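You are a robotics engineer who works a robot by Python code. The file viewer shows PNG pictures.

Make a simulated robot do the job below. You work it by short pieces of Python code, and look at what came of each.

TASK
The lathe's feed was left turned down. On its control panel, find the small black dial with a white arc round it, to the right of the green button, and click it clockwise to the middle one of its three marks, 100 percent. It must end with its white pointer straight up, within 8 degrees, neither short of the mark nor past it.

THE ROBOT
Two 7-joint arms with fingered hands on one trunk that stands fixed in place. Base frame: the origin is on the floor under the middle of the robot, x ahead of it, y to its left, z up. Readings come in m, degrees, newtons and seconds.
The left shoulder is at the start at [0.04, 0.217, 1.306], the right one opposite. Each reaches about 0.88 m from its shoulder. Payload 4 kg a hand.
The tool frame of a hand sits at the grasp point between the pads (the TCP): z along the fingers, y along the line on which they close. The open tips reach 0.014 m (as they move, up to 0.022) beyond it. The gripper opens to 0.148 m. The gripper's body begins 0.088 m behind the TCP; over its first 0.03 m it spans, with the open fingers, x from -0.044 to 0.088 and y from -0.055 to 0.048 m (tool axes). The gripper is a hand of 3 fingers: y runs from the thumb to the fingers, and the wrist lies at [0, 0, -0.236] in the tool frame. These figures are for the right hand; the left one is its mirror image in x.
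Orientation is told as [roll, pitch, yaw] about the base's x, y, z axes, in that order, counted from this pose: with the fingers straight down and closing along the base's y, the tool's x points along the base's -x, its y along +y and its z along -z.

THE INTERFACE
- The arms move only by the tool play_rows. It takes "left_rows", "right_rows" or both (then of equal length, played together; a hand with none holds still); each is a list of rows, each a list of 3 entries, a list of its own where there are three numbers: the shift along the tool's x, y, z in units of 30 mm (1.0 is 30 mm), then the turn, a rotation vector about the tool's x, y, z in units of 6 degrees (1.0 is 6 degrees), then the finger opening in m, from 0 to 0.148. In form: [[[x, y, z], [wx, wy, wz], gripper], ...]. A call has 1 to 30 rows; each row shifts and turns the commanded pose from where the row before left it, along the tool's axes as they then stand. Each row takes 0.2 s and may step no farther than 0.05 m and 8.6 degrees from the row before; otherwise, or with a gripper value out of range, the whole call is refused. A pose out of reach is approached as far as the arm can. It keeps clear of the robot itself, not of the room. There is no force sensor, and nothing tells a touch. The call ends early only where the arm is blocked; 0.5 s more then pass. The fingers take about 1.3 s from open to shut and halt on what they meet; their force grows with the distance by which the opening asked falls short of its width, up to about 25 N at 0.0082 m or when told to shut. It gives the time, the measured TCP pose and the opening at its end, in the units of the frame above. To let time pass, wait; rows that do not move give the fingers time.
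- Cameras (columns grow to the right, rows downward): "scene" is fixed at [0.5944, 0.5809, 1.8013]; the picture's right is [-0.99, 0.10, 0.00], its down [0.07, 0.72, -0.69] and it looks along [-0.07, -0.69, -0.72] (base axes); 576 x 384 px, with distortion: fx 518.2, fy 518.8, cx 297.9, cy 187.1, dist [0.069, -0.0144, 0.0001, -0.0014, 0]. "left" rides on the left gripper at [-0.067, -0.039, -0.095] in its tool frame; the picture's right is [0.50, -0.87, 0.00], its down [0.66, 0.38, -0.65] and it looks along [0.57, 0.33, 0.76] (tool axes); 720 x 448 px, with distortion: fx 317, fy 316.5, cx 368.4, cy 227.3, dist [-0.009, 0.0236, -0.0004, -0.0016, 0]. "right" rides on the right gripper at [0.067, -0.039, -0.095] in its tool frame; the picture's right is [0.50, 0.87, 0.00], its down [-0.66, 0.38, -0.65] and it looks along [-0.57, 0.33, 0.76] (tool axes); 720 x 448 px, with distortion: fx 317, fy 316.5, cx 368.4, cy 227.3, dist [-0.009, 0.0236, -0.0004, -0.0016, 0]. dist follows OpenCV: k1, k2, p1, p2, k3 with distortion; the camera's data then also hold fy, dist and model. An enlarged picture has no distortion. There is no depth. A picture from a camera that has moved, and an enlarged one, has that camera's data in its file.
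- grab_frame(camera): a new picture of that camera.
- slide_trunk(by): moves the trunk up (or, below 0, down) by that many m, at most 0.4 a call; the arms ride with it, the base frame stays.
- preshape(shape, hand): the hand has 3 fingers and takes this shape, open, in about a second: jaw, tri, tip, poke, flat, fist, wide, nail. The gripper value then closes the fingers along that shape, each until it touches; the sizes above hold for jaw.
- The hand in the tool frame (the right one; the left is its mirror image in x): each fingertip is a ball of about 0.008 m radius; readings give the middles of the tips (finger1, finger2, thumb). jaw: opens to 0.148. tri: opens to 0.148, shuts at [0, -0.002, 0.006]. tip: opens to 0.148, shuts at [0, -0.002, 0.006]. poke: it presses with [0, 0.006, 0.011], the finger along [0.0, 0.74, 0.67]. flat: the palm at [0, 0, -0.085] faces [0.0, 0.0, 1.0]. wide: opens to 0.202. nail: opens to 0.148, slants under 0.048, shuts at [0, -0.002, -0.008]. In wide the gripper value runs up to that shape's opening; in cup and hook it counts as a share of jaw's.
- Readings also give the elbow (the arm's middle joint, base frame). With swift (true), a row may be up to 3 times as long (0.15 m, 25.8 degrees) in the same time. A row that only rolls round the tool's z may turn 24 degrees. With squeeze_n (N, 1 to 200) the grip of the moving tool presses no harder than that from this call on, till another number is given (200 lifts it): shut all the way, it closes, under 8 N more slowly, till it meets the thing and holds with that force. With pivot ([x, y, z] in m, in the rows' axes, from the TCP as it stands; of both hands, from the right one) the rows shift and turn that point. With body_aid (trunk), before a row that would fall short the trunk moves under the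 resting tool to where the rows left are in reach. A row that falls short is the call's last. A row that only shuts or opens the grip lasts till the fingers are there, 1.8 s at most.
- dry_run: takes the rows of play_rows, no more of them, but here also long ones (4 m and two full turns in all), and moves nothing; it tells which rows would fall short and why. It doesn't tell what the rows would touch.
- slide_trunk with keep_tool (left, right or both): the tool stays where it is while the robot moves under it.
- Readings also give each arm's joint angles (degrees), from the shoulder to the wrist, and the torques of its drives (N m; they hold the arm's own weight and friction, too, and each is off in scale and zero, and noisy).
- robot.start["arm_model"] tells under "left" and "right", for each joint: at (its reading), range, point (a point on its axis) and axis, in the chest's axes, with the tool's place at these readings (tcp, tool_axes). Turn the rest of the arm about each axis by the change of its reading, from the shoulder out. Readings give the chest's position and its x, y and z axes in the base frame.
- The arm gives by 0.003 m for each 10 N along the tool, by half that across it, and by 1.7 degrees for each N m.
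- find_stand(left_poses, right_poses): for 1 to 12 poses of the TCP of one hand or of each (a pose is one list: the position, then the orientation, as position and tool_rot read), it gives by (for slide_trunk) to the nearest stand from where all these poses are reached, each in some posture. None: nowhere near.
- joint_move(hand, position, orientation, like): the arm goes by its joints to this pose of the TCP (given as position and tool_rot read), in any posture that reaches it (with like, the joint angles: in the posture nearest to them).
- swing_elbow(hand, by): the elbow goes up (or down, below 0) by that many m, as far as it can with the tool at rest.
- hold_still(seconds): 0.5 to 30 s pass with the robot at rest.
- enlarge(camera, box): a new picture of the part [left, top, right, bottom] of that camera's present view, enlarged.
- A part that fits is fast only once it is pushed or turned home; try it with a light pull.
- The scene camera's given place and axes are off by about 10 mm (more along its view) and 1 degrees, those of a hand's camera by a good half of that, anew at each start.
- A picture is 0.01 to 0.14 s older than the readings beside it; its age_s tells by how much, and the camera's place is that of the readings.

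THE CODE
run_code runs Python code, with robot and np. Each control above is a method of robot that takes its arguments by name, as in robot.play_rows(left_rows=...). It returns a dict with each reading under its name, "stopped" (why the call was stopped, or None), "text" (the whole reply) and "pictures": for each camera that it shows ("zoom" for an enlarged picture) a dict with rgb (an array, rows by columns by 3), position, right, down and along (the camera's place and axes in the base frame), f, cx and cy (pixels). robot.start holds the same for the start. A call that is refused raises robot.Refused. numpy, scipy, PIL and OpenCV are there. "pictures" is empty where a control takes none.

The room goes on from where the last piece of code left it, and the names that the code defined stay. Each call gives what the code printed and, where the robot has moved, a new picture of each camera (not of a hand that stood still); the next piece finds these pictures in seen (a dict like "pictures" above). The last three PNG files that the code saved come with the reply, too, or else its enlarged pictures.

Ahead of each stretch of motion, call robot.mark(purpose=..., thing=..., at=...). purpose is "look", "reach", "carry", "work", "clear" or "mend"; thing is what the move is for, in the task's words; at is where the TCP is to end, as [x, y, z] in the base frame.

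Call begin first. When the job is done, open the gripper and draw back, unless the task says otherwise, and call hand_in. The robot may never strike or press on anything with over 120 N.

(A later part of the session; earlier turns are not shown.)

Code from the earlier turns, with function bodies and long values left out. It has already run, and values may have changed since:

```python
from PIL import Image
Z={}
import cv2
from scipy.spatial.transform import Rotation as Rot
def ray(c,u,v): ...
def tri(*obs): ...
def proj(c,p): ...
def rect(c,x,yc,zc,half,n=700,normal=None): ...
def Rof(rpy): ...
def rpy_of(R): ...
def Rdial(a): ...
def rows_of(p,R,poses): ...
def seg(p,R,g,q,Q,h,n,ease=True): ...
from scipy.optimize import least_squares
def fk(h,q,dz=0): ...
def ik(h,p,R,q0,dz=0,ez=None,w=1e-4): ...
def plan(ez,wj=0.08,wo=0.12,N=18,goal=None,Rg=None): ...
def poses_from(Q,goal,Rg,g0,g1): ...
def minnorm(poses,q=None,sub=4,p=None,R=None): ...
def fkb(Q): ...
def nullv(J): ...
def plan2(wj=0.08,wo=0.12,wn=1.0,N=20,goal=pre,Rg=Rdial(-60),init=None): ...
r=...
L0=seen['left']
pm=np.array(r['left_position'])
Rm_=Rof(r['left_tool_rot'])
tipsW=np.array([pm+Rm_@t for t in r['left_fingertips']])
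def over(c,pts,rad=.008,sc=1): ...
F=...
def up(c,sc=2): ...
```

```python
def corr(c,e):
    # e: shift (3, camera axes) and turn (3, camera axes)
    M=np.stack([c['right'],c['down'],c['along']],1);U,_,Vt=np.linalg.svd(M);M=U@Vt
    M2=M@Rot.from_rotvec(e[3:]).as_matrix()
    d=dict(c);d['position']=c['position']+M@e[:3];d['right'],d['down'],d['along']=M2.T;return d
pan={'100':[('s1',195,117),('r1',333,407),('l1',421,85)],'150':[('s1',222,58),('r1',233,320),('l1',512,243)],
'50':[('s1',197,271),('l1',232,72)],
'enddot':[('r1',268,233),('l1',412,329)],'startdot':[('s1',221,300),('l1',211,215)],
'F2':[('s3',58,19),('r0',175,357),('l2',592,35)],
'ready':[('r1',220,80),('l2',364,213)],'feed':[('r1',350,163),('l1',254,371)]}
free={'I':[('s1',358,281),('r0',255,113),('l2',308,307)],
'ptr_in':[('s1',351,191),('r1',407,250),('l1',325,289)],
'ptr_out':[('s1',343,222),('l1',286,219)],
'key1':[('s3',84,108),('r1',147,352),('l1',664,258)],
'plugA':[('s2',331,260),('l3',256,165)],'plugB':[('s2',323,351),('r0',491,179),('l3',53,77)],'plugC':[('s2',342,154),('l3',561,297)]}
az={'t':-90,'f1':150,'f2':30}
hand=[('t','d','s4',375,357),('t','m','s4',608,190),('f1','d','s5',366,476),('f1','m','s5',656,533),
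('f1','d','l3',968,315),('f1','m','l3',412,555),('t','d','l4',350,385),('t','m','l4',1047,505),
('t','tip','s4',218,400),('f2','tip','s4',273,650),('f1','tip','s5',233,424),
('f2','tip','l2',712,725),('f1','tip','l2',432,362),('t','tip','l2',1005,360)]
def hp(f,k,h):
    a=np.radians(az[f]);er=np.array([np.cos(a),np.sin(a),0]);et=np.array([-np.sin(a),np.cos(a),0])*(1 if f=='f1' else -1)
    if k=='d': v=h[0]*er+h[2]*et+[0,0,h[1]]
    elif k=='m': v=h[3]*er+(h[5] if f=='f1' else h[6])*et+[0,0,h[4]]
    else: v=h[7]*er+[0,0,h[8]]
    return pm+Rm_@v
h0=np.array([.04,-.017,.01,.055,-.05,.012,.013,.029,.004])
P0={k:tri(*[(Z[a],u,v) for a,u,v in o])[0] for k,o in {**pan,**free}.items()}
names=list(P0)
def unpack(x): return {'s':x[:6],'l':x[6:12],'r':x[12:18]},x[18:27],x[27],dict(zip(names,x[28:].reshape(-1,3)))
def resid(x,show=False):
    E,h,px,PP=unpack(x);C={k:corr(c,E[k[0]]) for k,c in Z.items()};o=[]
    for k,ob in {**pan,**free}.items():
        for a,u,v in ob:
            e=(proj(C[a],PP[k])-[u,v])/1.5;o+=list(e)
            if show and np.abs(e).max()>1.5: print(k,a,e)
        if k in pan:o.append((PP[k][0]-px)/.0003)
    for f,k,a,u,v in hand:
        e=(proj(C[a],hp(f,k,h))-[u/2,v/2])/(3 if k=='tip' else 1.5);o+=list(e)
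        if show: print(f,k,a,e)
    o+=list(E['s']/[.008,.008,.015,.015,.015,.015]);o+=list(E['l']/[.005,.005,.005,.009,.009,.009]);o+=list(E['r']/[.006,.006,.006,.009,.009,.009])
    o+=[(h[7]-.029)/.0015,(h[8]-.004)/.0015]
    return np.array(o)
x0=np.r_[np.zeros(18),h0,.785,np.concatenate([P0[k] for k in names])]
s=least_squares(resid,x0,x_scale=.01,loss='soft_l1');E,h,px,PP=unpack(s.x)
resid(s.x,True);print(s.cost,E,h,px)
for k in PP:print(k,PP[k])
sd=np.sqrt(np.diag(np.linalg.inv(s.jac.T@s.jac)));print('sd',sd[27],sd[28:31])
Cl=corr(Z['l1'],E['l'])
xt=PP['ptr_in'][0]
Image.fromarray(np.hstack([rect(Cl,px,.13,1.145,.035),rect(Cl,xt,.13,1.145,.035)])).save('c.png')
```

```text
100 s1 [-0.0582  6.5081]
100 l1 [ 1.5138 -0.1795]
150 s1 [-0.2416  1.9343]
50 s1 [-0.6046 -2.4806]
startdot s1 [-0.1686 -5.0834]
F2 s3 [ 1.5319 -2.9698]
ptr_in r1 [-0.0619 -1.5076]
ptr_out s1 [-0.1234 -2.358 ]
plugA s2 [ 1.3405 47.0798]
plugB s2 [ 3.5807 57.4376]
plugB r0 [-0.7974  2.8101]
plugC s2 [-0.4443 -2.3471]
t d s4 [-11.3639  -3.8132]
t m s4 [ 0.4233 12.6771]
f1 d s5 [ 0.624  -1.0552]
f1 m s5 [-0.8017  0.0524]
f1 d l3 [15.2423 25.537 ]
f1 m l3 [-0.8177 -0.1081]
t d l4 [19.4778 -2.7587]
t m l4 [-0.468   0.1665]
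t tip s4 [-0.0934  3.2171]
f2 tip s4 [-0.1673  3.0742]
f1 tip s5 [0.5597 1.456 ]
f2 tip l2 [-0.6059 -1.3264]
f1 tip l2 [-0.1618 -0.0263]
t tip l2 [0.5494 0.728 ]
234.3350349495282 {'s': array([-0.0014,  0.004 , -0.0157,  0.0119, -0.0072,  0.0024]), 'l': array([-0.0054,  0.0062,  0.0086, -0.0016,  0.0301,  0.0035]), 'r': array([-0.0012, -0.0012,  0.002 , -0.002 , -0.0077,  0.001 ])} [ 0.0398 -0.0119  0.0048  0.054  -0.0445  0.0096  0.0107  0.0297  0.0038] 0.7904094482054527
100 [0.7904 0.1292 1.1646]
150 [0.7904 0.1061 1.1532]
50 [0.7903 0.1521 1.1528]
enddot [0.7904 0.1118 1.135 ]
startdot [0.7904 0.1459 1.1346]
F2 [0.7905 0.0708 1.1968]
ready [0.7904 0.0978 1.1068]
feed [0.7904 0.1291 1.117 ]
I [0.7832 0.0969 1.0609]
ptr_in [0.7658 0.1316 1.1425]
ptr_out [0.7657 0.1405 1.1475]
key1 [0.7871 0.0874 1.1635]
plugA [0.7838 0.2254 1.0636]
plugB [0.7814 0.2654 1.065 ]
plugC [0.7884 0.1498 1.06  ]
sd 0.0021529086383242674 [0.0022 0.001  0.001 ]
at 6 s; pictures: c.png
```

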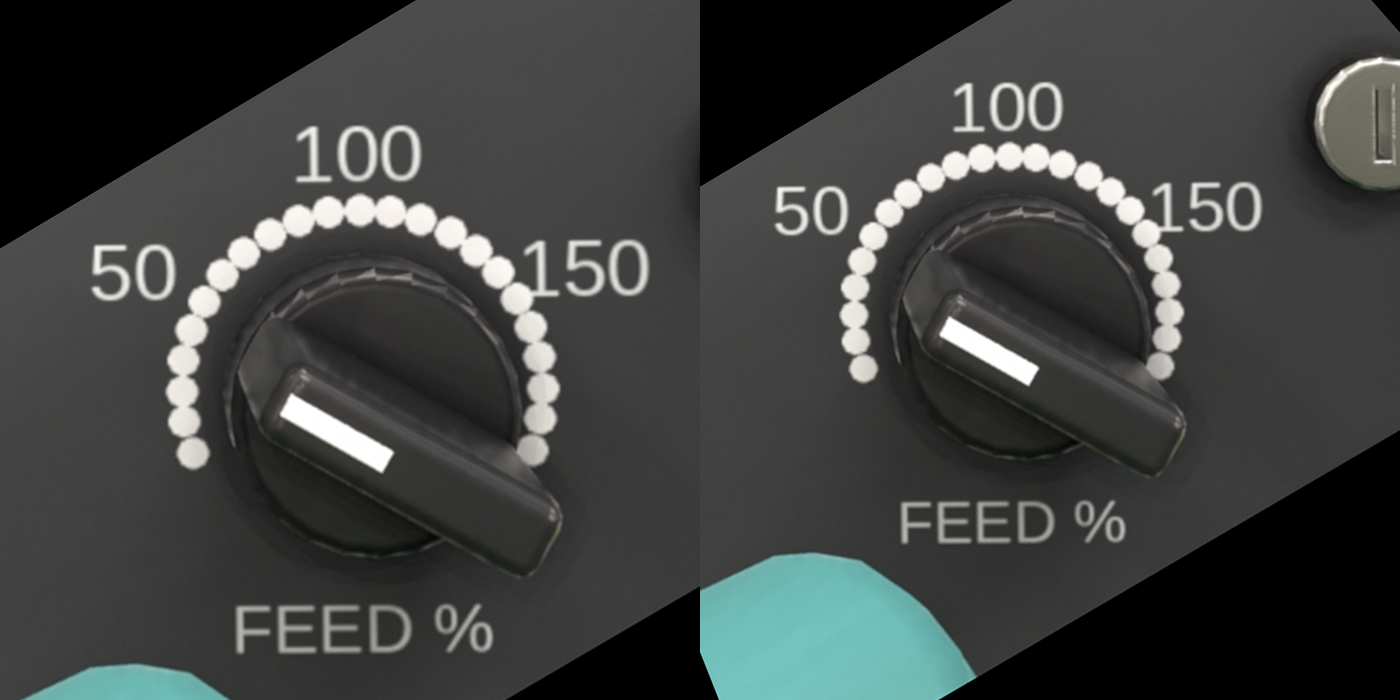

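```python
for k in('plugA','plugB'):free.pop(k)
pan['100'][0]=('s1',195,130);pan['150'][0]=('s1',222,62);pan['50'][0]=('s1',197,270);pan['startdot'][0]=('s1',221,297)
def hp(f,k,h):
    a=np.radians(az[f]);er=np.array([np.cos(a),np.sin(a),0]);et=np.array([-np.sin(a),np.cos(a),0])*(1 if f=='f1' else -1)
    if k=='tip': v=h[12]*er+[0,0,h[13]]
    else:
        i={'td':0,'tm':3,'f1d':6,'f1m':9}[f+k];v=h[i]*er+h[i+2]*et+[0,0,h[i+1]]
    return pm+Rm_@v
h0=np.array([.04,-.017,.01,.055,-.05,.012]*2+[.029,.004])
names=list({**pan,**free})
def unpack(x): return {'s':x[:6],'l':x[6:12],'r':x[12:18]},x[18:32],x[32],dict(zip(names,x[33:].reshape(-1,3)))
def resid(x,show=False):
    E,h,px,PP=unpack(x);C={k:corr(c,E[k[0]]) for k,c in Z.items()};o=[]
    for k,ob in {**pan,**free}.items():
        for a,u,v in ob:
            e=(proj(C[a],PP[k])-[u,v])/1.5;o+=list(e)
            if show and np.abs(e).max()>1.5: print(k,a,e)
        if k in pan:o.append((PP[k][0]-px)/.0003)
    for f,k,a,u,v in hand:
        e=(proj(C[a],hp(f,k,h))-[u/2,v/2])/(3 if k=='tip' else 1.5);o+=list(e)
        if show: print(f,k,a,e)
    o+=list(E['s']/[.008,.008,.015,.015,.015,.015]);o+=list(E['l']/[.005,.005,.005,.009,.009,.009]);o+=list(E['r']/[.006,.006,.006,.009,.009,.009])
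    o+=[(h[12]-.029)/.0015,(h[13]-.004)/.0015,(h[2]-h[8])/.001,(h[2]-.0095)/.001,(h[11]-.011)/.0015]
    return np.array(o)
x0=np.r_[np.zeros(18),h0,.785,np.concatenate([P0[k] for k in names])]
s=least_squares(resid,x0,x_scale=.01,loss='soft_l1');E,h,px,PP=unpack(s.x)
resid(s.x,True);print(s.cost,E,h,px)
for k in PP:print(k,PP[k])
sd=np.sqrt(np.diag(np.linalg.inv(s.jac.T@s.jac)));print('sd',sd[32],sd[33:36])
Cl=corr(Z['l1'],E['l'])
xt=PP['ptr_in'][0]
Image.fromarray(np.hstack([rect(Cl,px,.13,1.145,.035),rect(Cl,xt,.13,1.145,.035)])).save('c.png')
Image.fromarray(over(corr(Z['l2'],E['l']),tipsW,sc=2)).save('a.png');Image.fromarray(over(corr(Z['s3'],E['s']),tipsW,sc=2)).save('b.png')
```

```text
F2 s3 [ 0.7019 -3.2302]
ptr_in s1 [0.81   1.9218]
ptr_out s1 [-0.1426 -1.9402]
t d s4 [0.0349 0.2166]
t m s4 [ 0.0389 -0.0502]
f1 d s5 [0.0627 0.0302]
f1 m s5 [-0.1878 -0.3678]
f1 d l3 [ 0.0326 -0.0426]
f1 m l3 [-0.0888  0.0032]
t d l4 [ 0.0712 -0.0569]
t m l4 [-0.0155 -0.0083]
t tip s4 [-0.6774 -0.1385]
f2 tip s4 [-0.3597  0.1056]
f1 tip s5 [0.4632 0.2525]
f2 tip l2 [-0.0316 -1.1511]
f1 tip l2 [-0.2082  0.6554]
t tip l2 [0.3208 1.1565]
14.67954897648868 {'s': array([-0.004 , -0.0045, -0.0061, -0.0033, -0.0049,  0.0045]), 'l': array([-0.0026,  0.006 ,  0.006 , -0.0041,  0.0055,  0.0007]), 'r': array([-0.003 , -0.0001,  0.0006,  0.0006, -0.0003, -0.0008])} [ 0.0376 -0.0161  0.0087  0.0563 -0.0446  0.01    0.0438 -0.0121  0.0085  0.0549 -0.0443  0.0095  0.0303  0.0037] 0.7889124863991654
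100 [0.7889 0.1316 1.1645]
150 [0.7889 0.1086 1.1529]
50 [0.7888 0.1542 1.1532]
enddot [0.7889 0.1144 1.1347]
startdot [0.789  0.1483 1.1347]
F2 [0.789  0.0731 1.1962]
ready [0.789  0.1005 1.1064]
feed [0.789  0.1318 1.1167]
I [0.7822 0.0997 1.06  ]
ptr_in [0.7645 0.1337 1.1426]
ptr_out [0.7645 0.1425 1.1477]
key1 [0.7857 0.0898 1.1632]
plugC [0.7873 0.153  1.0591]
sd 0.0020466376619308686 [0.0021 0.0008 0.001 ]
at 6 s; pictures: c.png, a.png, b.png
```

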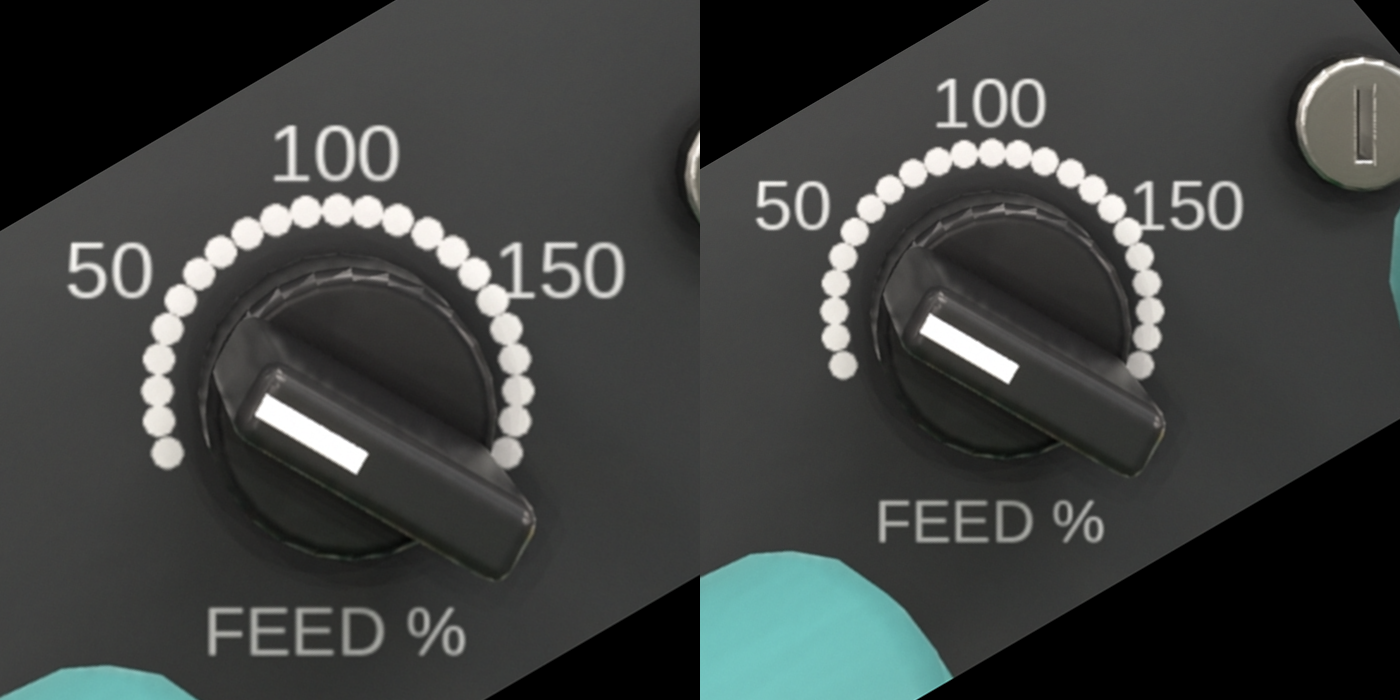

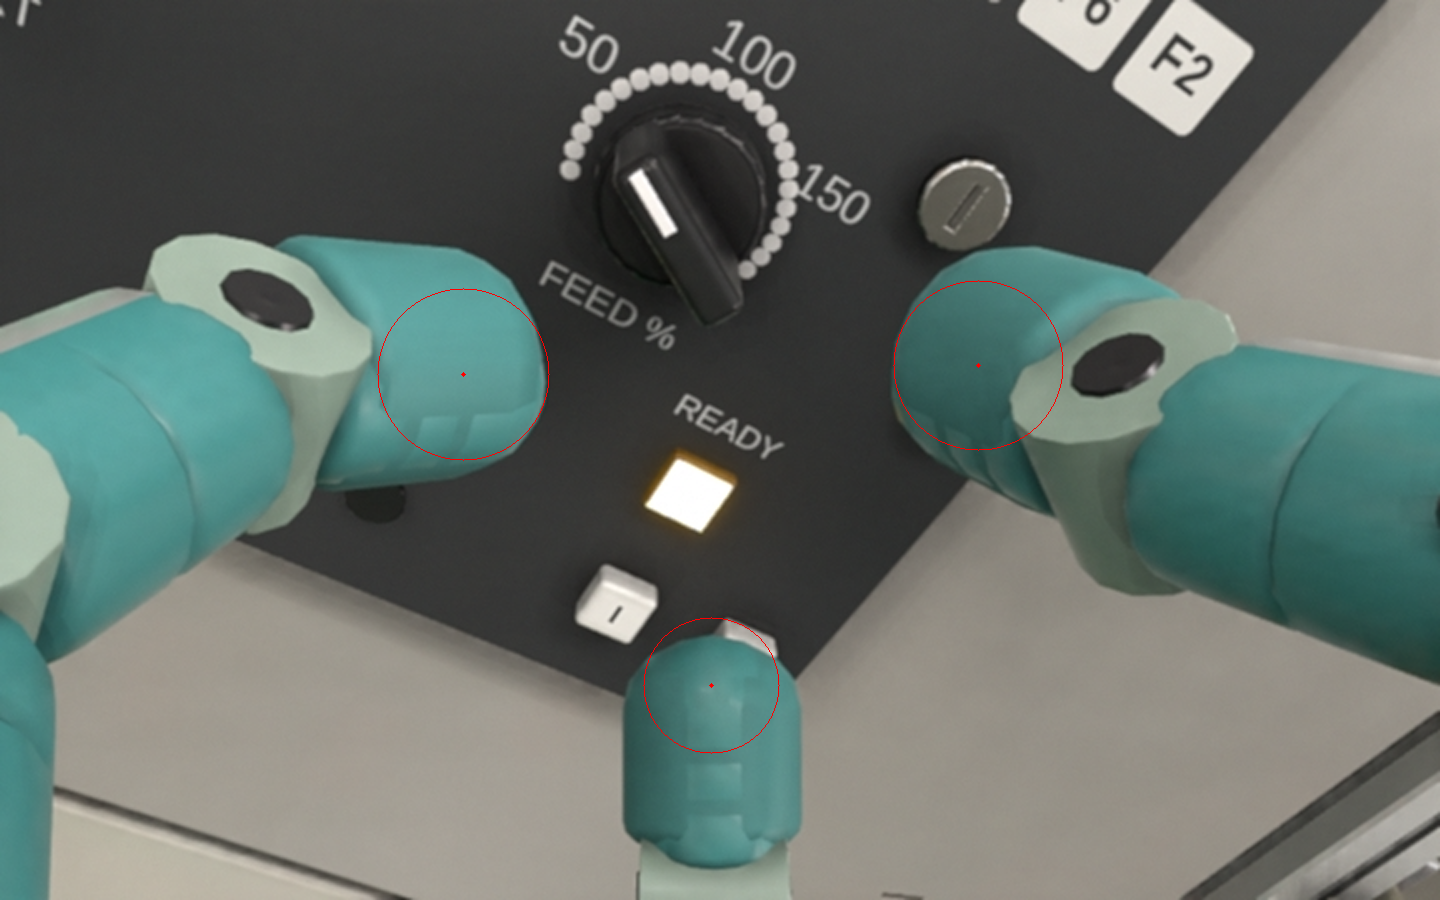

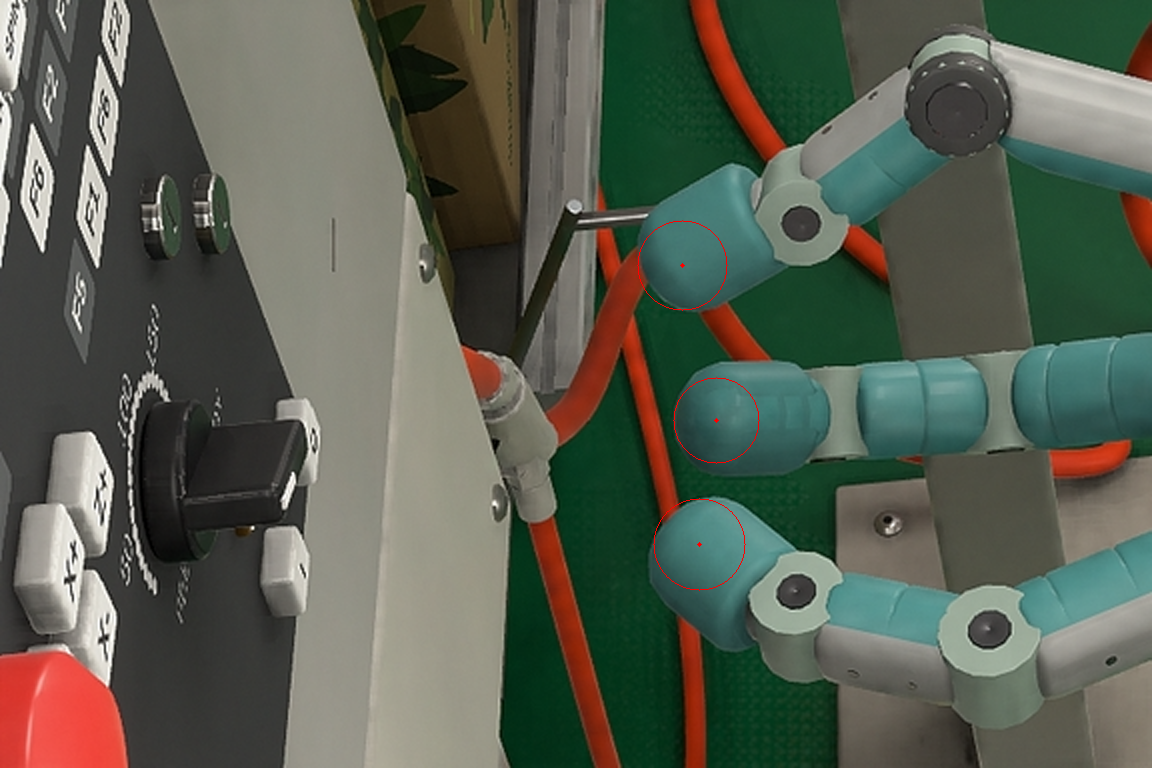

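```python
dial=np.array([0.7889,0.1313,1.141])
delta=0.004
tgt=np.array([0.765,dial[1],dial[2]])+Rdial(-60)[:,1]*delta
sh=Rm_.T@(tgt-pm);print(tgt,sh)
fz=np.array([.14,.24,.25,.2,.12,.05]);fl=np.array([.25,.35,.28,.12,0,0])
rows=[[[float(sh[0]*a/.03),float(sh[1]*a/.03),float(sh[2]*b/.03)],[0,0,0],g] for a,b,g in zip(fl,fz,[.04,.036,.032,.032,.032,.032])]
robot.mark(purpose='reach',thing='small black feed dial',at=tgt.tolist())
r2=robot.play_rows(left_rows=rows);print(r2['text'])
Z['l5']=robot.enlarge(camera='left',box=[270,120,470,290])['pictures']['zoom']
Z['s6']=robot.enlarge(camera='scene',box=[120,250,210,320])['pictures']['zoom']
```

```text
[0.765  0.1333 1.1375] [0.0028 0.0102 0.0778]
time_s: 7.1
left_position: [0.766, 0.1326, 1.1369]
left_tool_rot: [-90.1, -29.8, 90.0]
left_gripper_width: 0.0311
left_shape: jaw
left_fingertips: [[-0.0213, 0.0116, 0.0053], [0.0202, 0.0127, 0.0062], [0.0007, -0.0238, 0.0054]]
left_joint angles: [60.0, 24.8, -71.3, 84.3, -9.3, -63.7, -104.7]
left_joint torques: [18.23, 1.05, 5.06, 2.37, -0.8, -0.11, 0.06]
left_elbow: [0.3423, 0.3455, 1.1441]
right_position: [0.3015, -0.0857, 1.2899]
right_tool_rot: [-0.1, 0.3, 0.1]
right_gripper_width: 0.1478
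right_shape: jaw
right_fingertips: [[0.0707, 0.0415, 0.0057], [-0.0708, 0.0408, 0.0057], [0.0008, -0.0818, 0.0062]]
right_joint angles: [109.9, 24.2, -64.3, 124.4, -104.2, 133.6, 149.9]
right_joint torques: [13.31, -0.35, 4.17, -3.17, 0.07, 0.02, 0.19]
right_elbow: [0.3589, -0.3416, 1.4374]
left joints allow a turn about the tool's z of: [130.0, -210.0]
trunk travel left (down, up): [-0.475, 0.031]
chest position: [0.0047, -0.0004, 1.307]
chest axes: [[1.0, 0.0, -0.0047], [0.0, 1.0, -0.0001], [0.0047, 0.0001, 1.0]]
at 7 s; pictures: scene, left, 035_zoom.png, 036_zoom.png
```

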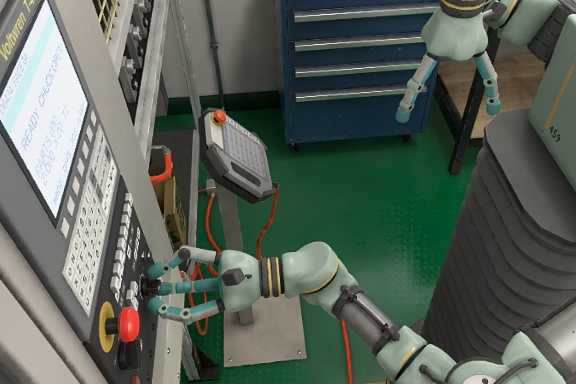

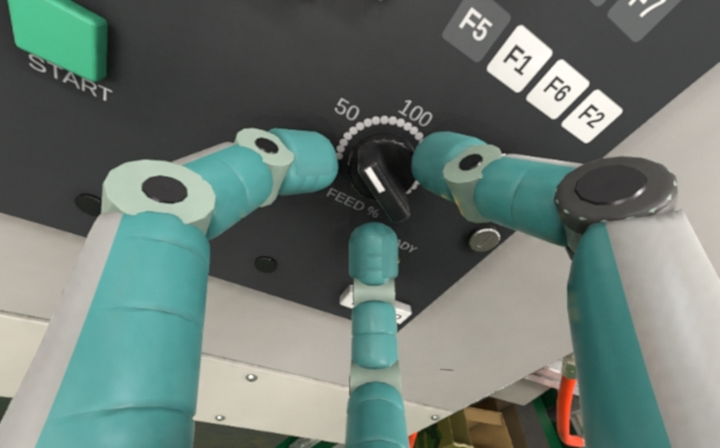

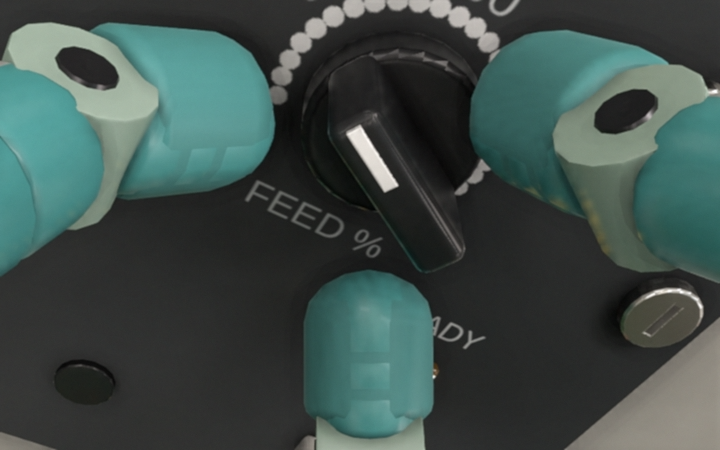

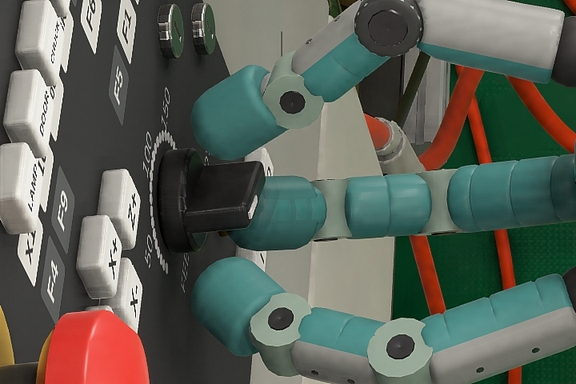

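```python
pm2=np.array(r2['left_position']);Rm2=Rof(r2['left_tool_rot'])
Cl=corr(Z['l5'],E['l']);Cs=corr(Z['s6'],E['s'])
for nm,a,b in(('in',(391,190),(251,197)),('out',(353,127),(247,218))):
    p,e=tri((Cl,*a),(Cs,*b));print(nm,p,e,Rm2.T@(p-pm2))
# two left views
Cl1=corr(Z['l1'],E['l'])
for nm,a,b in(('in',(391,190),(325,289)),('out',(353,127),(286,219))):
    p,e=tri((Cl,*a),(Cl1,*b));print(nm,p,e,Rm2.T@(p-pm2))
Image.fromarray(np.hstack([rect(Cl,px,.1313,1.141,.035),rect(Cl,xt,.1313,1.141,.035)])).save('c.png')
```

```text
in [0.7658 0.133  1.1434] [0.0005454219366148858, 0.0005454219366150522] [-0.0036 -0.0055 -0.0002]
out [0.7649 0.1429 1.1493] [0.001029052271322162, 0.0010290522713222237] [-0.0152 -0.0057 -0.0011]
in [0.7674 0.1325 1.1421] [0.000934700615173848, 0.0009347006151740156] [-0.0024 -0.0045  0.0014]
out [0.7715 0.1407 1.146 ] [0.0008244664366372582, 0.0008244664366371678] [-0.0116 -0.0039  0.0055]
at 7 s; pictures: c.png
```

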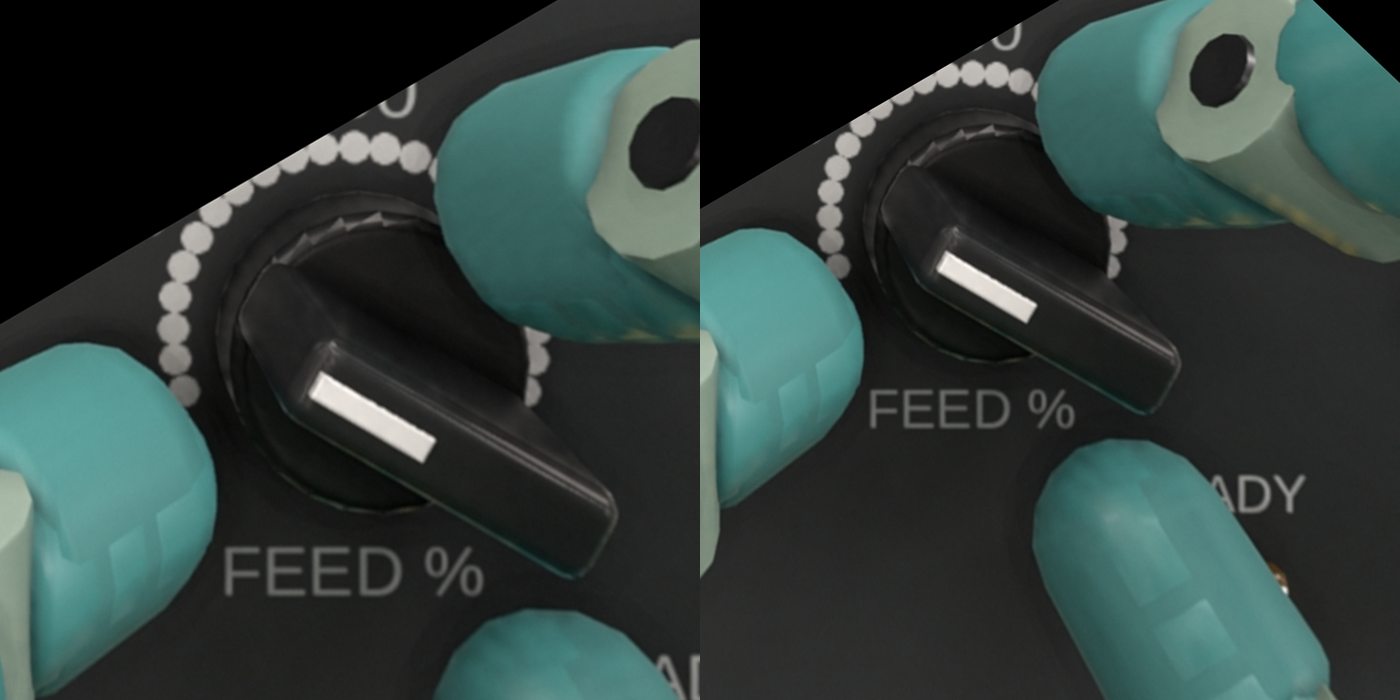

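```python
robot.mark(purpose='reach',thing='small black feed dial',at=tgt.tolist())
r3=robot.play_rows(left_rows=[[[0,0,0],[0,0,0],0.0]],squeeze_n=18);print(r3['text'])
Z['l6']=robot.enlarge(camera='left',box=[280,90,480,260])['pictures']['zoom']
Z['s7']=robot.enlarge(camera='scene',box=[120,250,210,320])['pictures']['zoom']
```

```text
time_s: 8.7
left_position: [0.767, 0.1333, 1.1369]
left_tool_rot: [-90.1, -29.9, 90.1]
left_gripper_width: 0.0103
left_shape: jaw
left_fingertips: [[-0.0065, 0.0045, 0.0039], [0.0044, 0.0034, 0.0046], [-0.0001, -0.0153, 0.005]]
left_joint angles: [60.0, 24.8, -71.3, 84.2, -9.3, -63.7, -104.7]
left_joint torques: [18.65, 1.03, 5.28, 2.9, -1.03, -0.22, 0.05]
left_elbow: [0.3423, 0.3455, 1.1441]
right_position: [0.3019, -0.0858, 1.2898]
right_tool_rot: [-0.1, 0.3, 0.1]
right_gripper_width: 0.1478
right_shape: jaw
right_fingertips: [[0.0707, 0.0415, 0.0057], [-0.0708, 0.0408, 0.0057], [0.0008, -0.0818, 0.0062]]
right_joint angles: [109.9, 24.2, -64.3, 124.4, -104.2, 133.6, 149.9]
right_joint torques: [13.94, -0.31, 4.34, -2.66, 0.05, 0.02, 0.26]
right_elbow: [0.3589, -0.3416, 1.4374]
left joints allow a turn about the tool's z of: [130.0, -210.0]
trunk travel left (down, up): [-0.475, 0.031]
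chest position: [0.0065, 0.0011, 1.3062]
chest axes: [[1.0, 0.0, -0.0051], [0.0, 1.0, -0.0002], [0.0051, 0.0002, 1.0]]
at 9 s; pictures: scene, left, 039_zoom.png, 040_zoom.png
```

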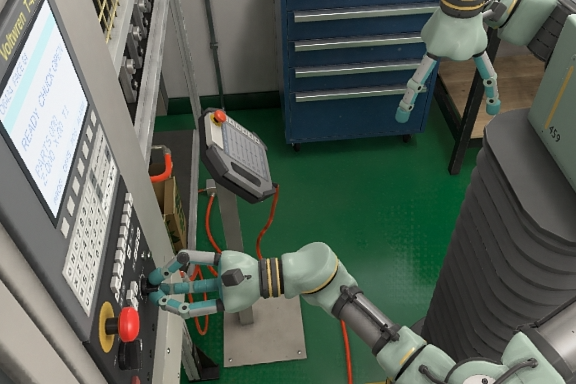

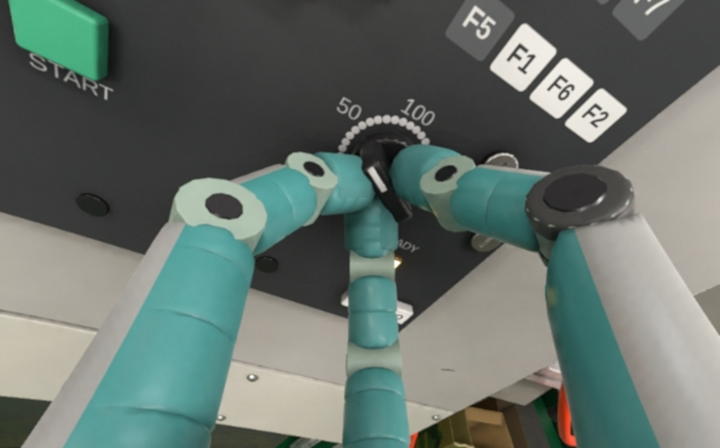

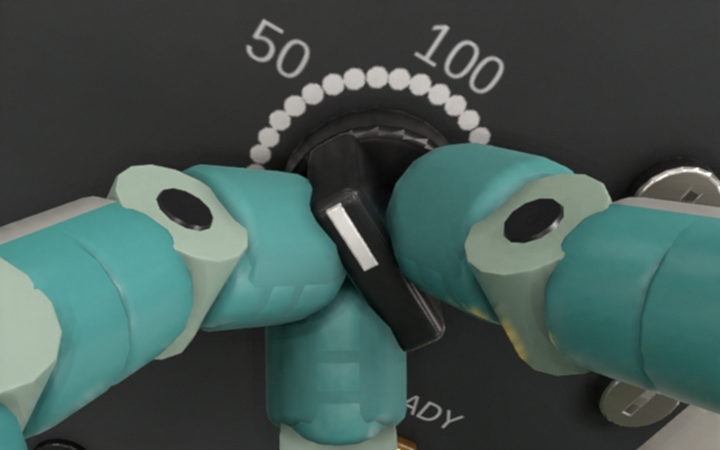

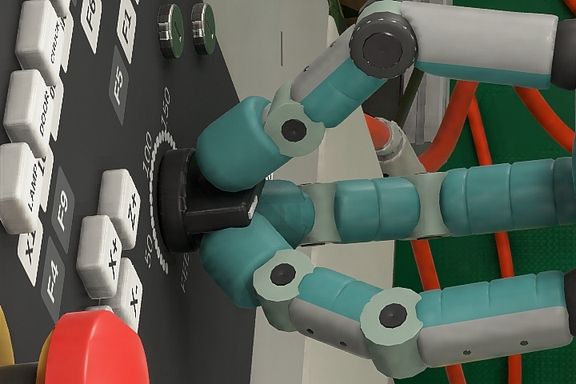

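```python
piv=np.array([-0.0008,-0.0053,0.0])
st=[3,6,7,7,7,7,7,7,6,3];print(sum(st))
pm3=np.array(r3['left_position']);Rm3=Rof(r3['left_tool_rot'])
endp=pm3+Rm3@piv-Rdial(0)@piv
robot.mark(purpose='work',thing='small black feed dial',at=endp.tolist())
r4=robot.play_rows(left_rows=[[[0,0,0],[0,0,a/6],0.0] for a in st],pivot=piv.tolist());print(r4['text'])
Z['l7']=robot.enlarge(camera='left',box=[280,90,480,260])['pictures']['zoom']
Z['s8']=robot.enlarge(camera='scene',box=[120,250,210,320])['pictures']['zoom']
Cl=corr(Z['l7'],E['l'])
Image.fromarray(np.hstack([rect(Cl,px,.1313,1.141,.035),rect(Cl,xt,.1313,1.141,.035)])).save('c.png')
Image.fromarray(up(Z['l7'])).save('a.png');Image.fromarray(up(Z['s8'])).save('b.png')
```

```text
60
time_s: 11.3
left_position: [0.768, 0.1358, 1.1412]
left_tool_rot: [-174.0, -89.8, 174.1]
left_gripper_width: 0.0103
left_shape: jaw
left_fingertips: [[-0.0057, 0.004, 0.0042], [0.0044, 0.0034, 0.0046], [-0.0002, -0.0141, 0.0049]]
left_joint angles: [74.1, 26.8, -94.2, 84.9, -1.1, -71.6, -145.8]
left_joint torques: [18.84, 0.3, 5.57, 1.3, -0.75, -0.37, 0.07]
left_elbow: [0.3671, 0.3573, 1.2124]
right_position: [0.3017, -0.0855, 1.2898]
right_tool_rot: [-0.2, 0.3, 0.1]
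right_gripper_width: 0.1478
right_shape: jaw
right_fingertips: [[0.0707, 0.0415, 0.0057], [-0.0708, 0.0408, 0.0057], [0.0008, -0.0818, 0.0062]]
right_joint angles: [110.1, 24.2, -64.2, 124.2, -104.0, 133.7, 149.7]
right_joint torques: [13.38, 0.28, 4.02, -3.28, 0.08, -0.01, 0.18]
right_elbow: [0.358, -0.3427, 1.4363]
left joints allow a turn about the tool's z of: [70.0, -270.0]
trunk travel left (down, up): [-0.475, 0.031]
chest position: [0.005, -0.0003, 1.3051]
chest axes: [[1.0, 0.0001, -0.0051], [-0.0001, 1.0, -0.0003], [0.0051, 0.0003, 1.0]]
at 11 s; pictures: scene, left, c.png, a.png, b.png
```

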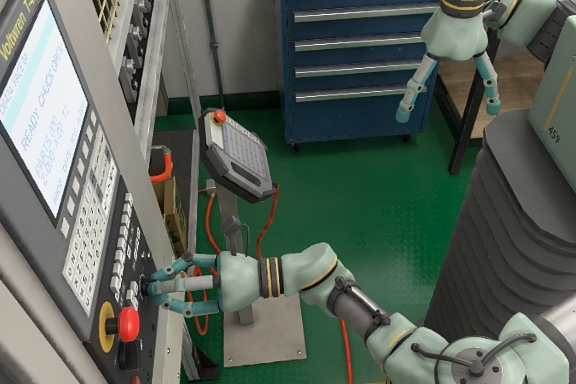

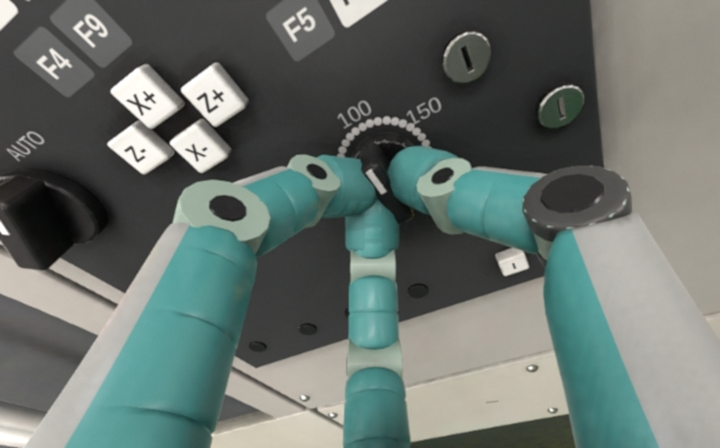

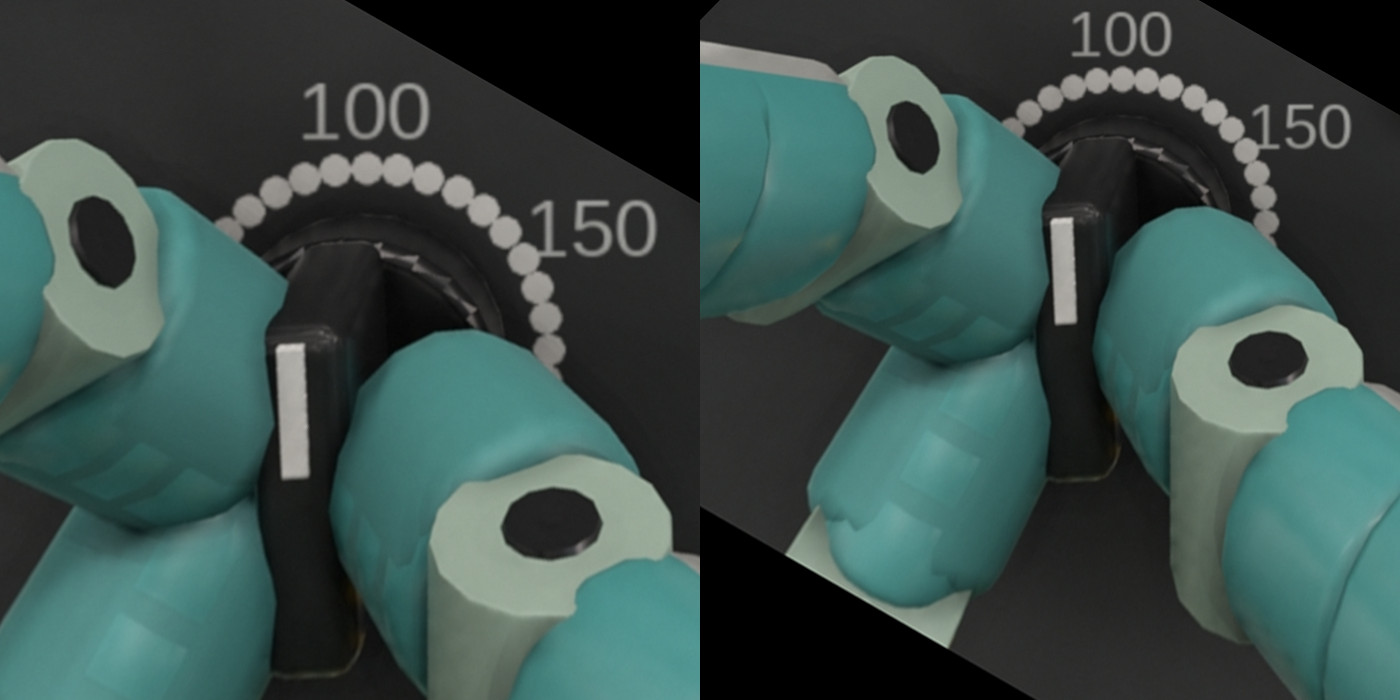

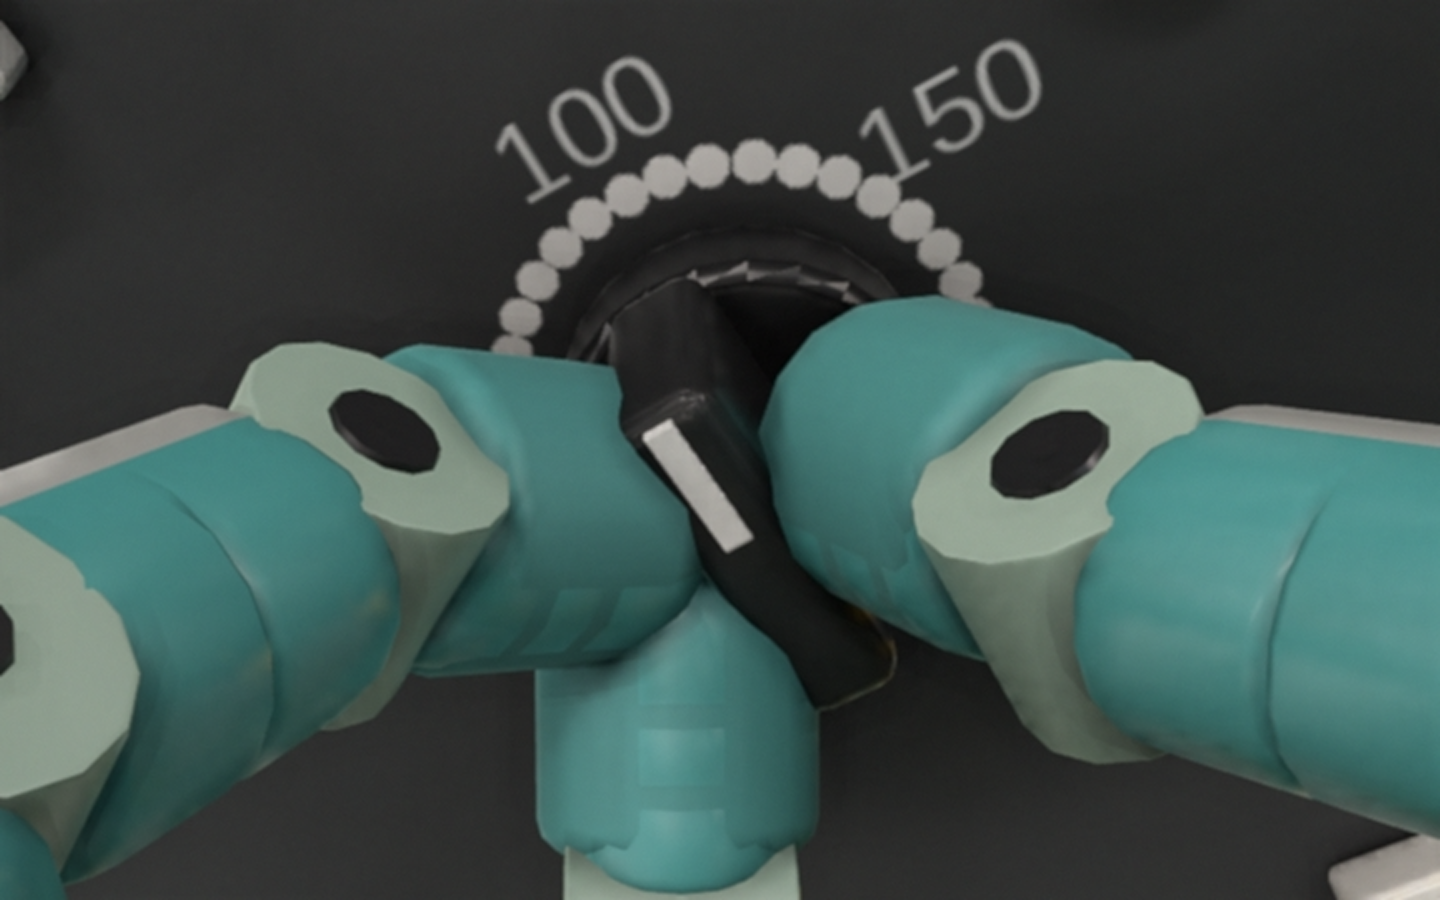

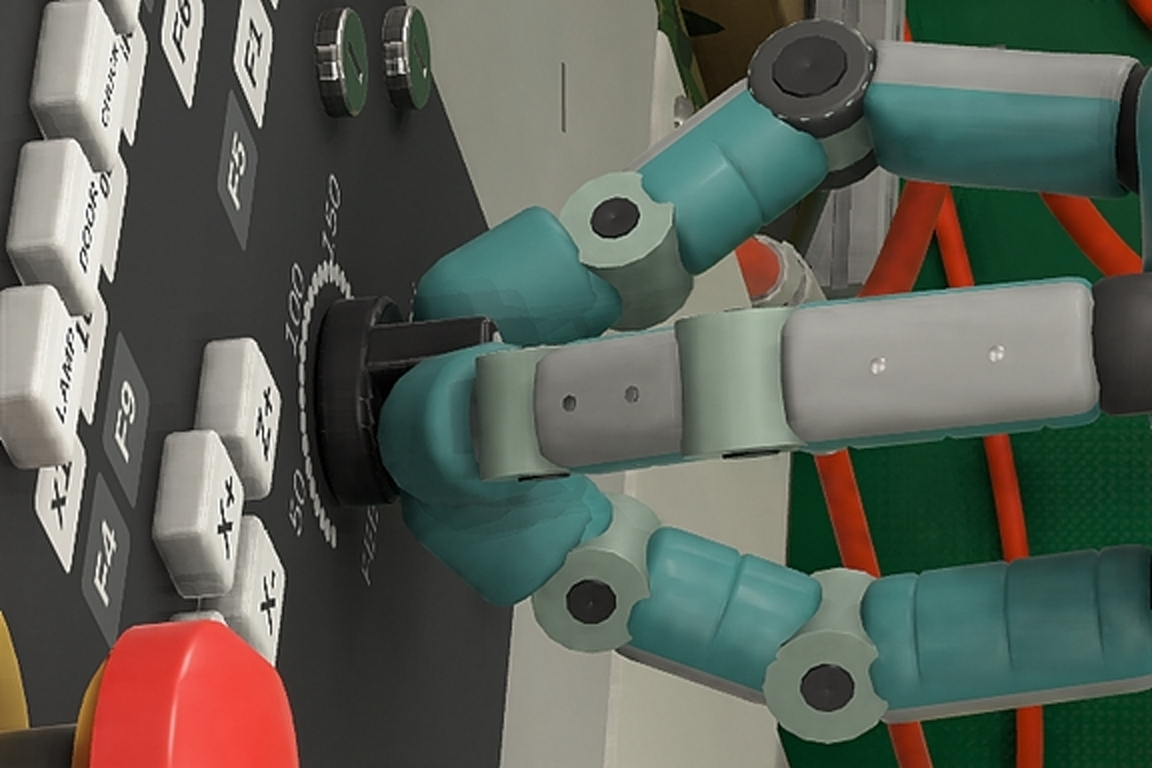

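```python
pm4=np.array(r4['left_position'])
robot.mark(purpose='clear',thing='small black feed dial',at=(pm4+[-0.11,0,0]).tolist())
rows=[[[0,0,0],[0,0,0],0.036]]+[[[0,0,-d/.03],[0,0,0],g] for d,g in zip([.01,.022,.028,.026,.016,.008],[.036,.04,.055,.07,.085,.09])]
r5=robot.play_rows(left_rows=rows);print(r5['text'])
Z['l8']=robot.enlarge(camera='left',box=[305,40,435,140])['pictures']['zoom']
Z['s9']=robot.enlarge(camera='scene',box=[60,210,220,384])['pictures']['zoom']
Cl=corr(Z['l8'],E['l'])
im=rect(Cl,xt,.1313,1.141,.035)
Image.fromarray(np.hstack([rect(Cl,px,.1313,1.141,.035),im])).save('c.png')
g=(im.mean(2)>150).astype('u1');n,lab,stt,cen=cv2.connectedComponentsWithStats(g)
for i in range(1,n):
    if stt[i,4]>1200 and stt[i,3]>3*stt[i,2]:
        yy,xx=np.nonzero(lab==i);w_,v=np.linalg.eigh(np.cov(xx,yy));d=v[:,1]*np.sign(-v[1,1]);print('pointer',cen[i],'deg cw from up',np.degrees(np.arctan2(d[0],-d[1])))
Image.fromarray(np.hstack([Z['s0']['rgb'],Z['s9']['rgb']])).save('b.png')
```

```text
time_s: 14.1
left_position: [0.6567, 0.1376, 1.1418]
left_tool_rot: [-122.5, -89.9, 122.3]
left_gripper_width: 0.089
left_shape: jaw
left_fingertips: [[-0.0455, 0.0259, 0.0062], [0.0463, 0.0254, 0.0058], [0.0005, -0.0526, 0.006]]
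left_joint angles: [67.7, 34.9, -91.1, 111.8, 4.2, -93.6, -145.7]
left_joint torques: [15.31, 1.39, 5.6, 1.79, -0.93, -0.5, 0.1]
left_elbow: [0.3336, 0.4019, 1.1838]
right_position: [0.3016, -0.0855, 1.2899]
right_tool_rot: [-0.2, 0.3, 0.1]
right_gripper_width: 0.1478
right_shape: jaw
right_fingertips: [[0.0707, 0.0415, 0.0057], [-0.0708, 0.0408, 0.0057], [0.0008, -0.0818, 0.0062]]
right_joint angles: [110.2, 24.3, -64.3, 123.9, -104.1, 133.8, 149.4]
right_joint torques: [13.39, -0.13, 3.88, -3.07, 0.08, 0.0, 0.18]
right_elbow: [0.3597, -0.341, 1.4371]
left joints allow a turn about the tool's z of: [80.0, -250.0]
trunk travel left (down, up): [-0.475, 0.031]
chest position: [0.006, 0.0, 1.3044]
chest axes: [[1.0, 0.0, -0.0044], [0.0, 1.0, -0.0003], [0.0044, 0.0003, 1.0]]
pointer [349.5554 250.3157] deg cw from up -0.8710924246627529
at 14 s; pictures: scene, left, c.png, b.png
```

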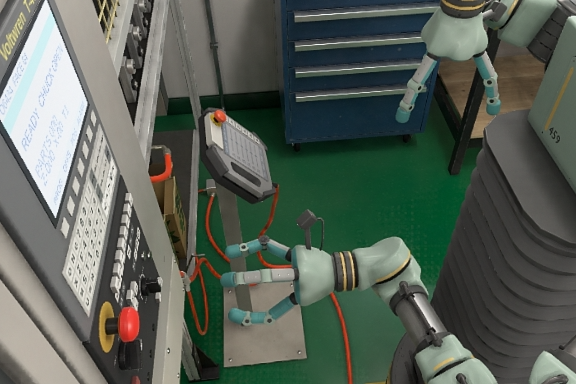

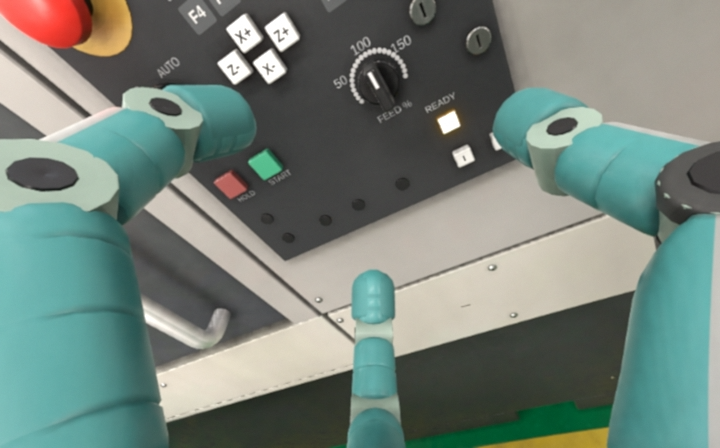

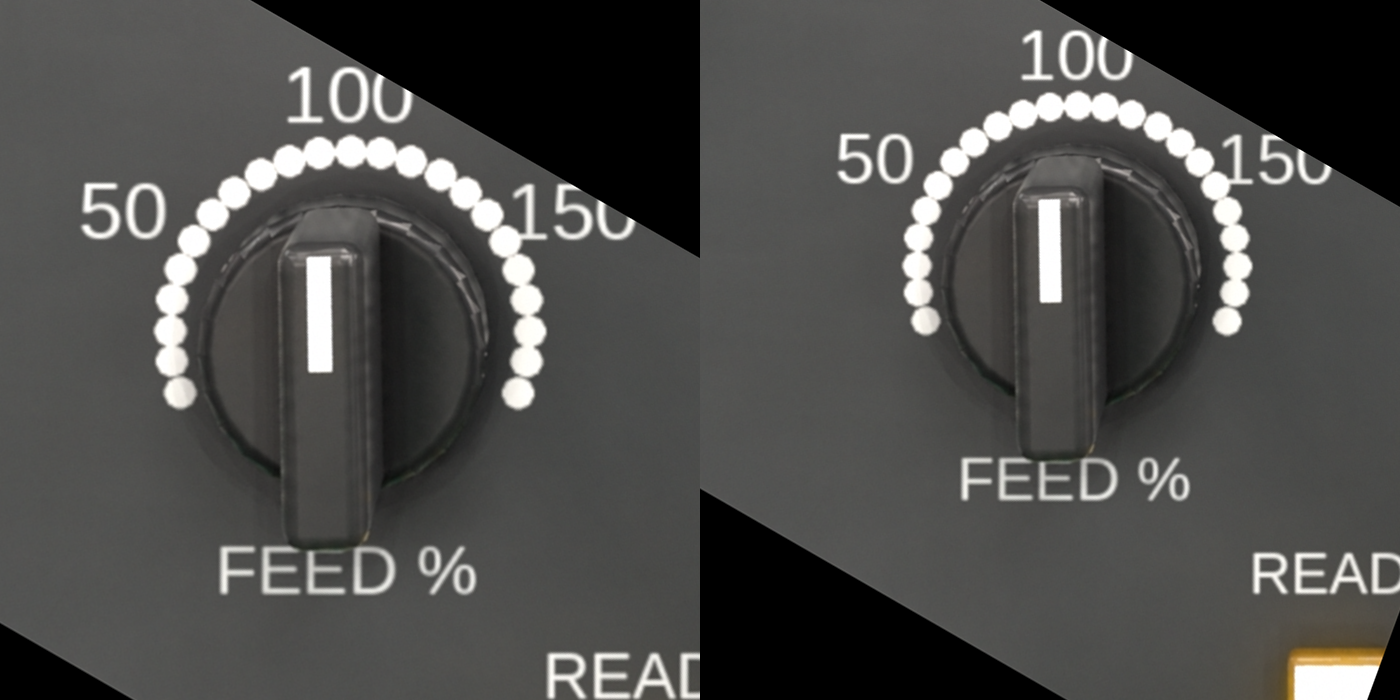

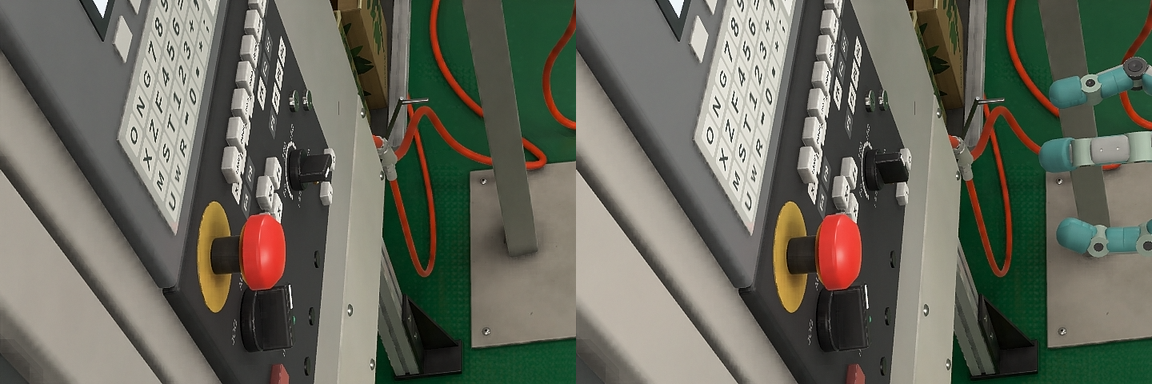

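Request:
hand_in()

```text
Handed in.
```

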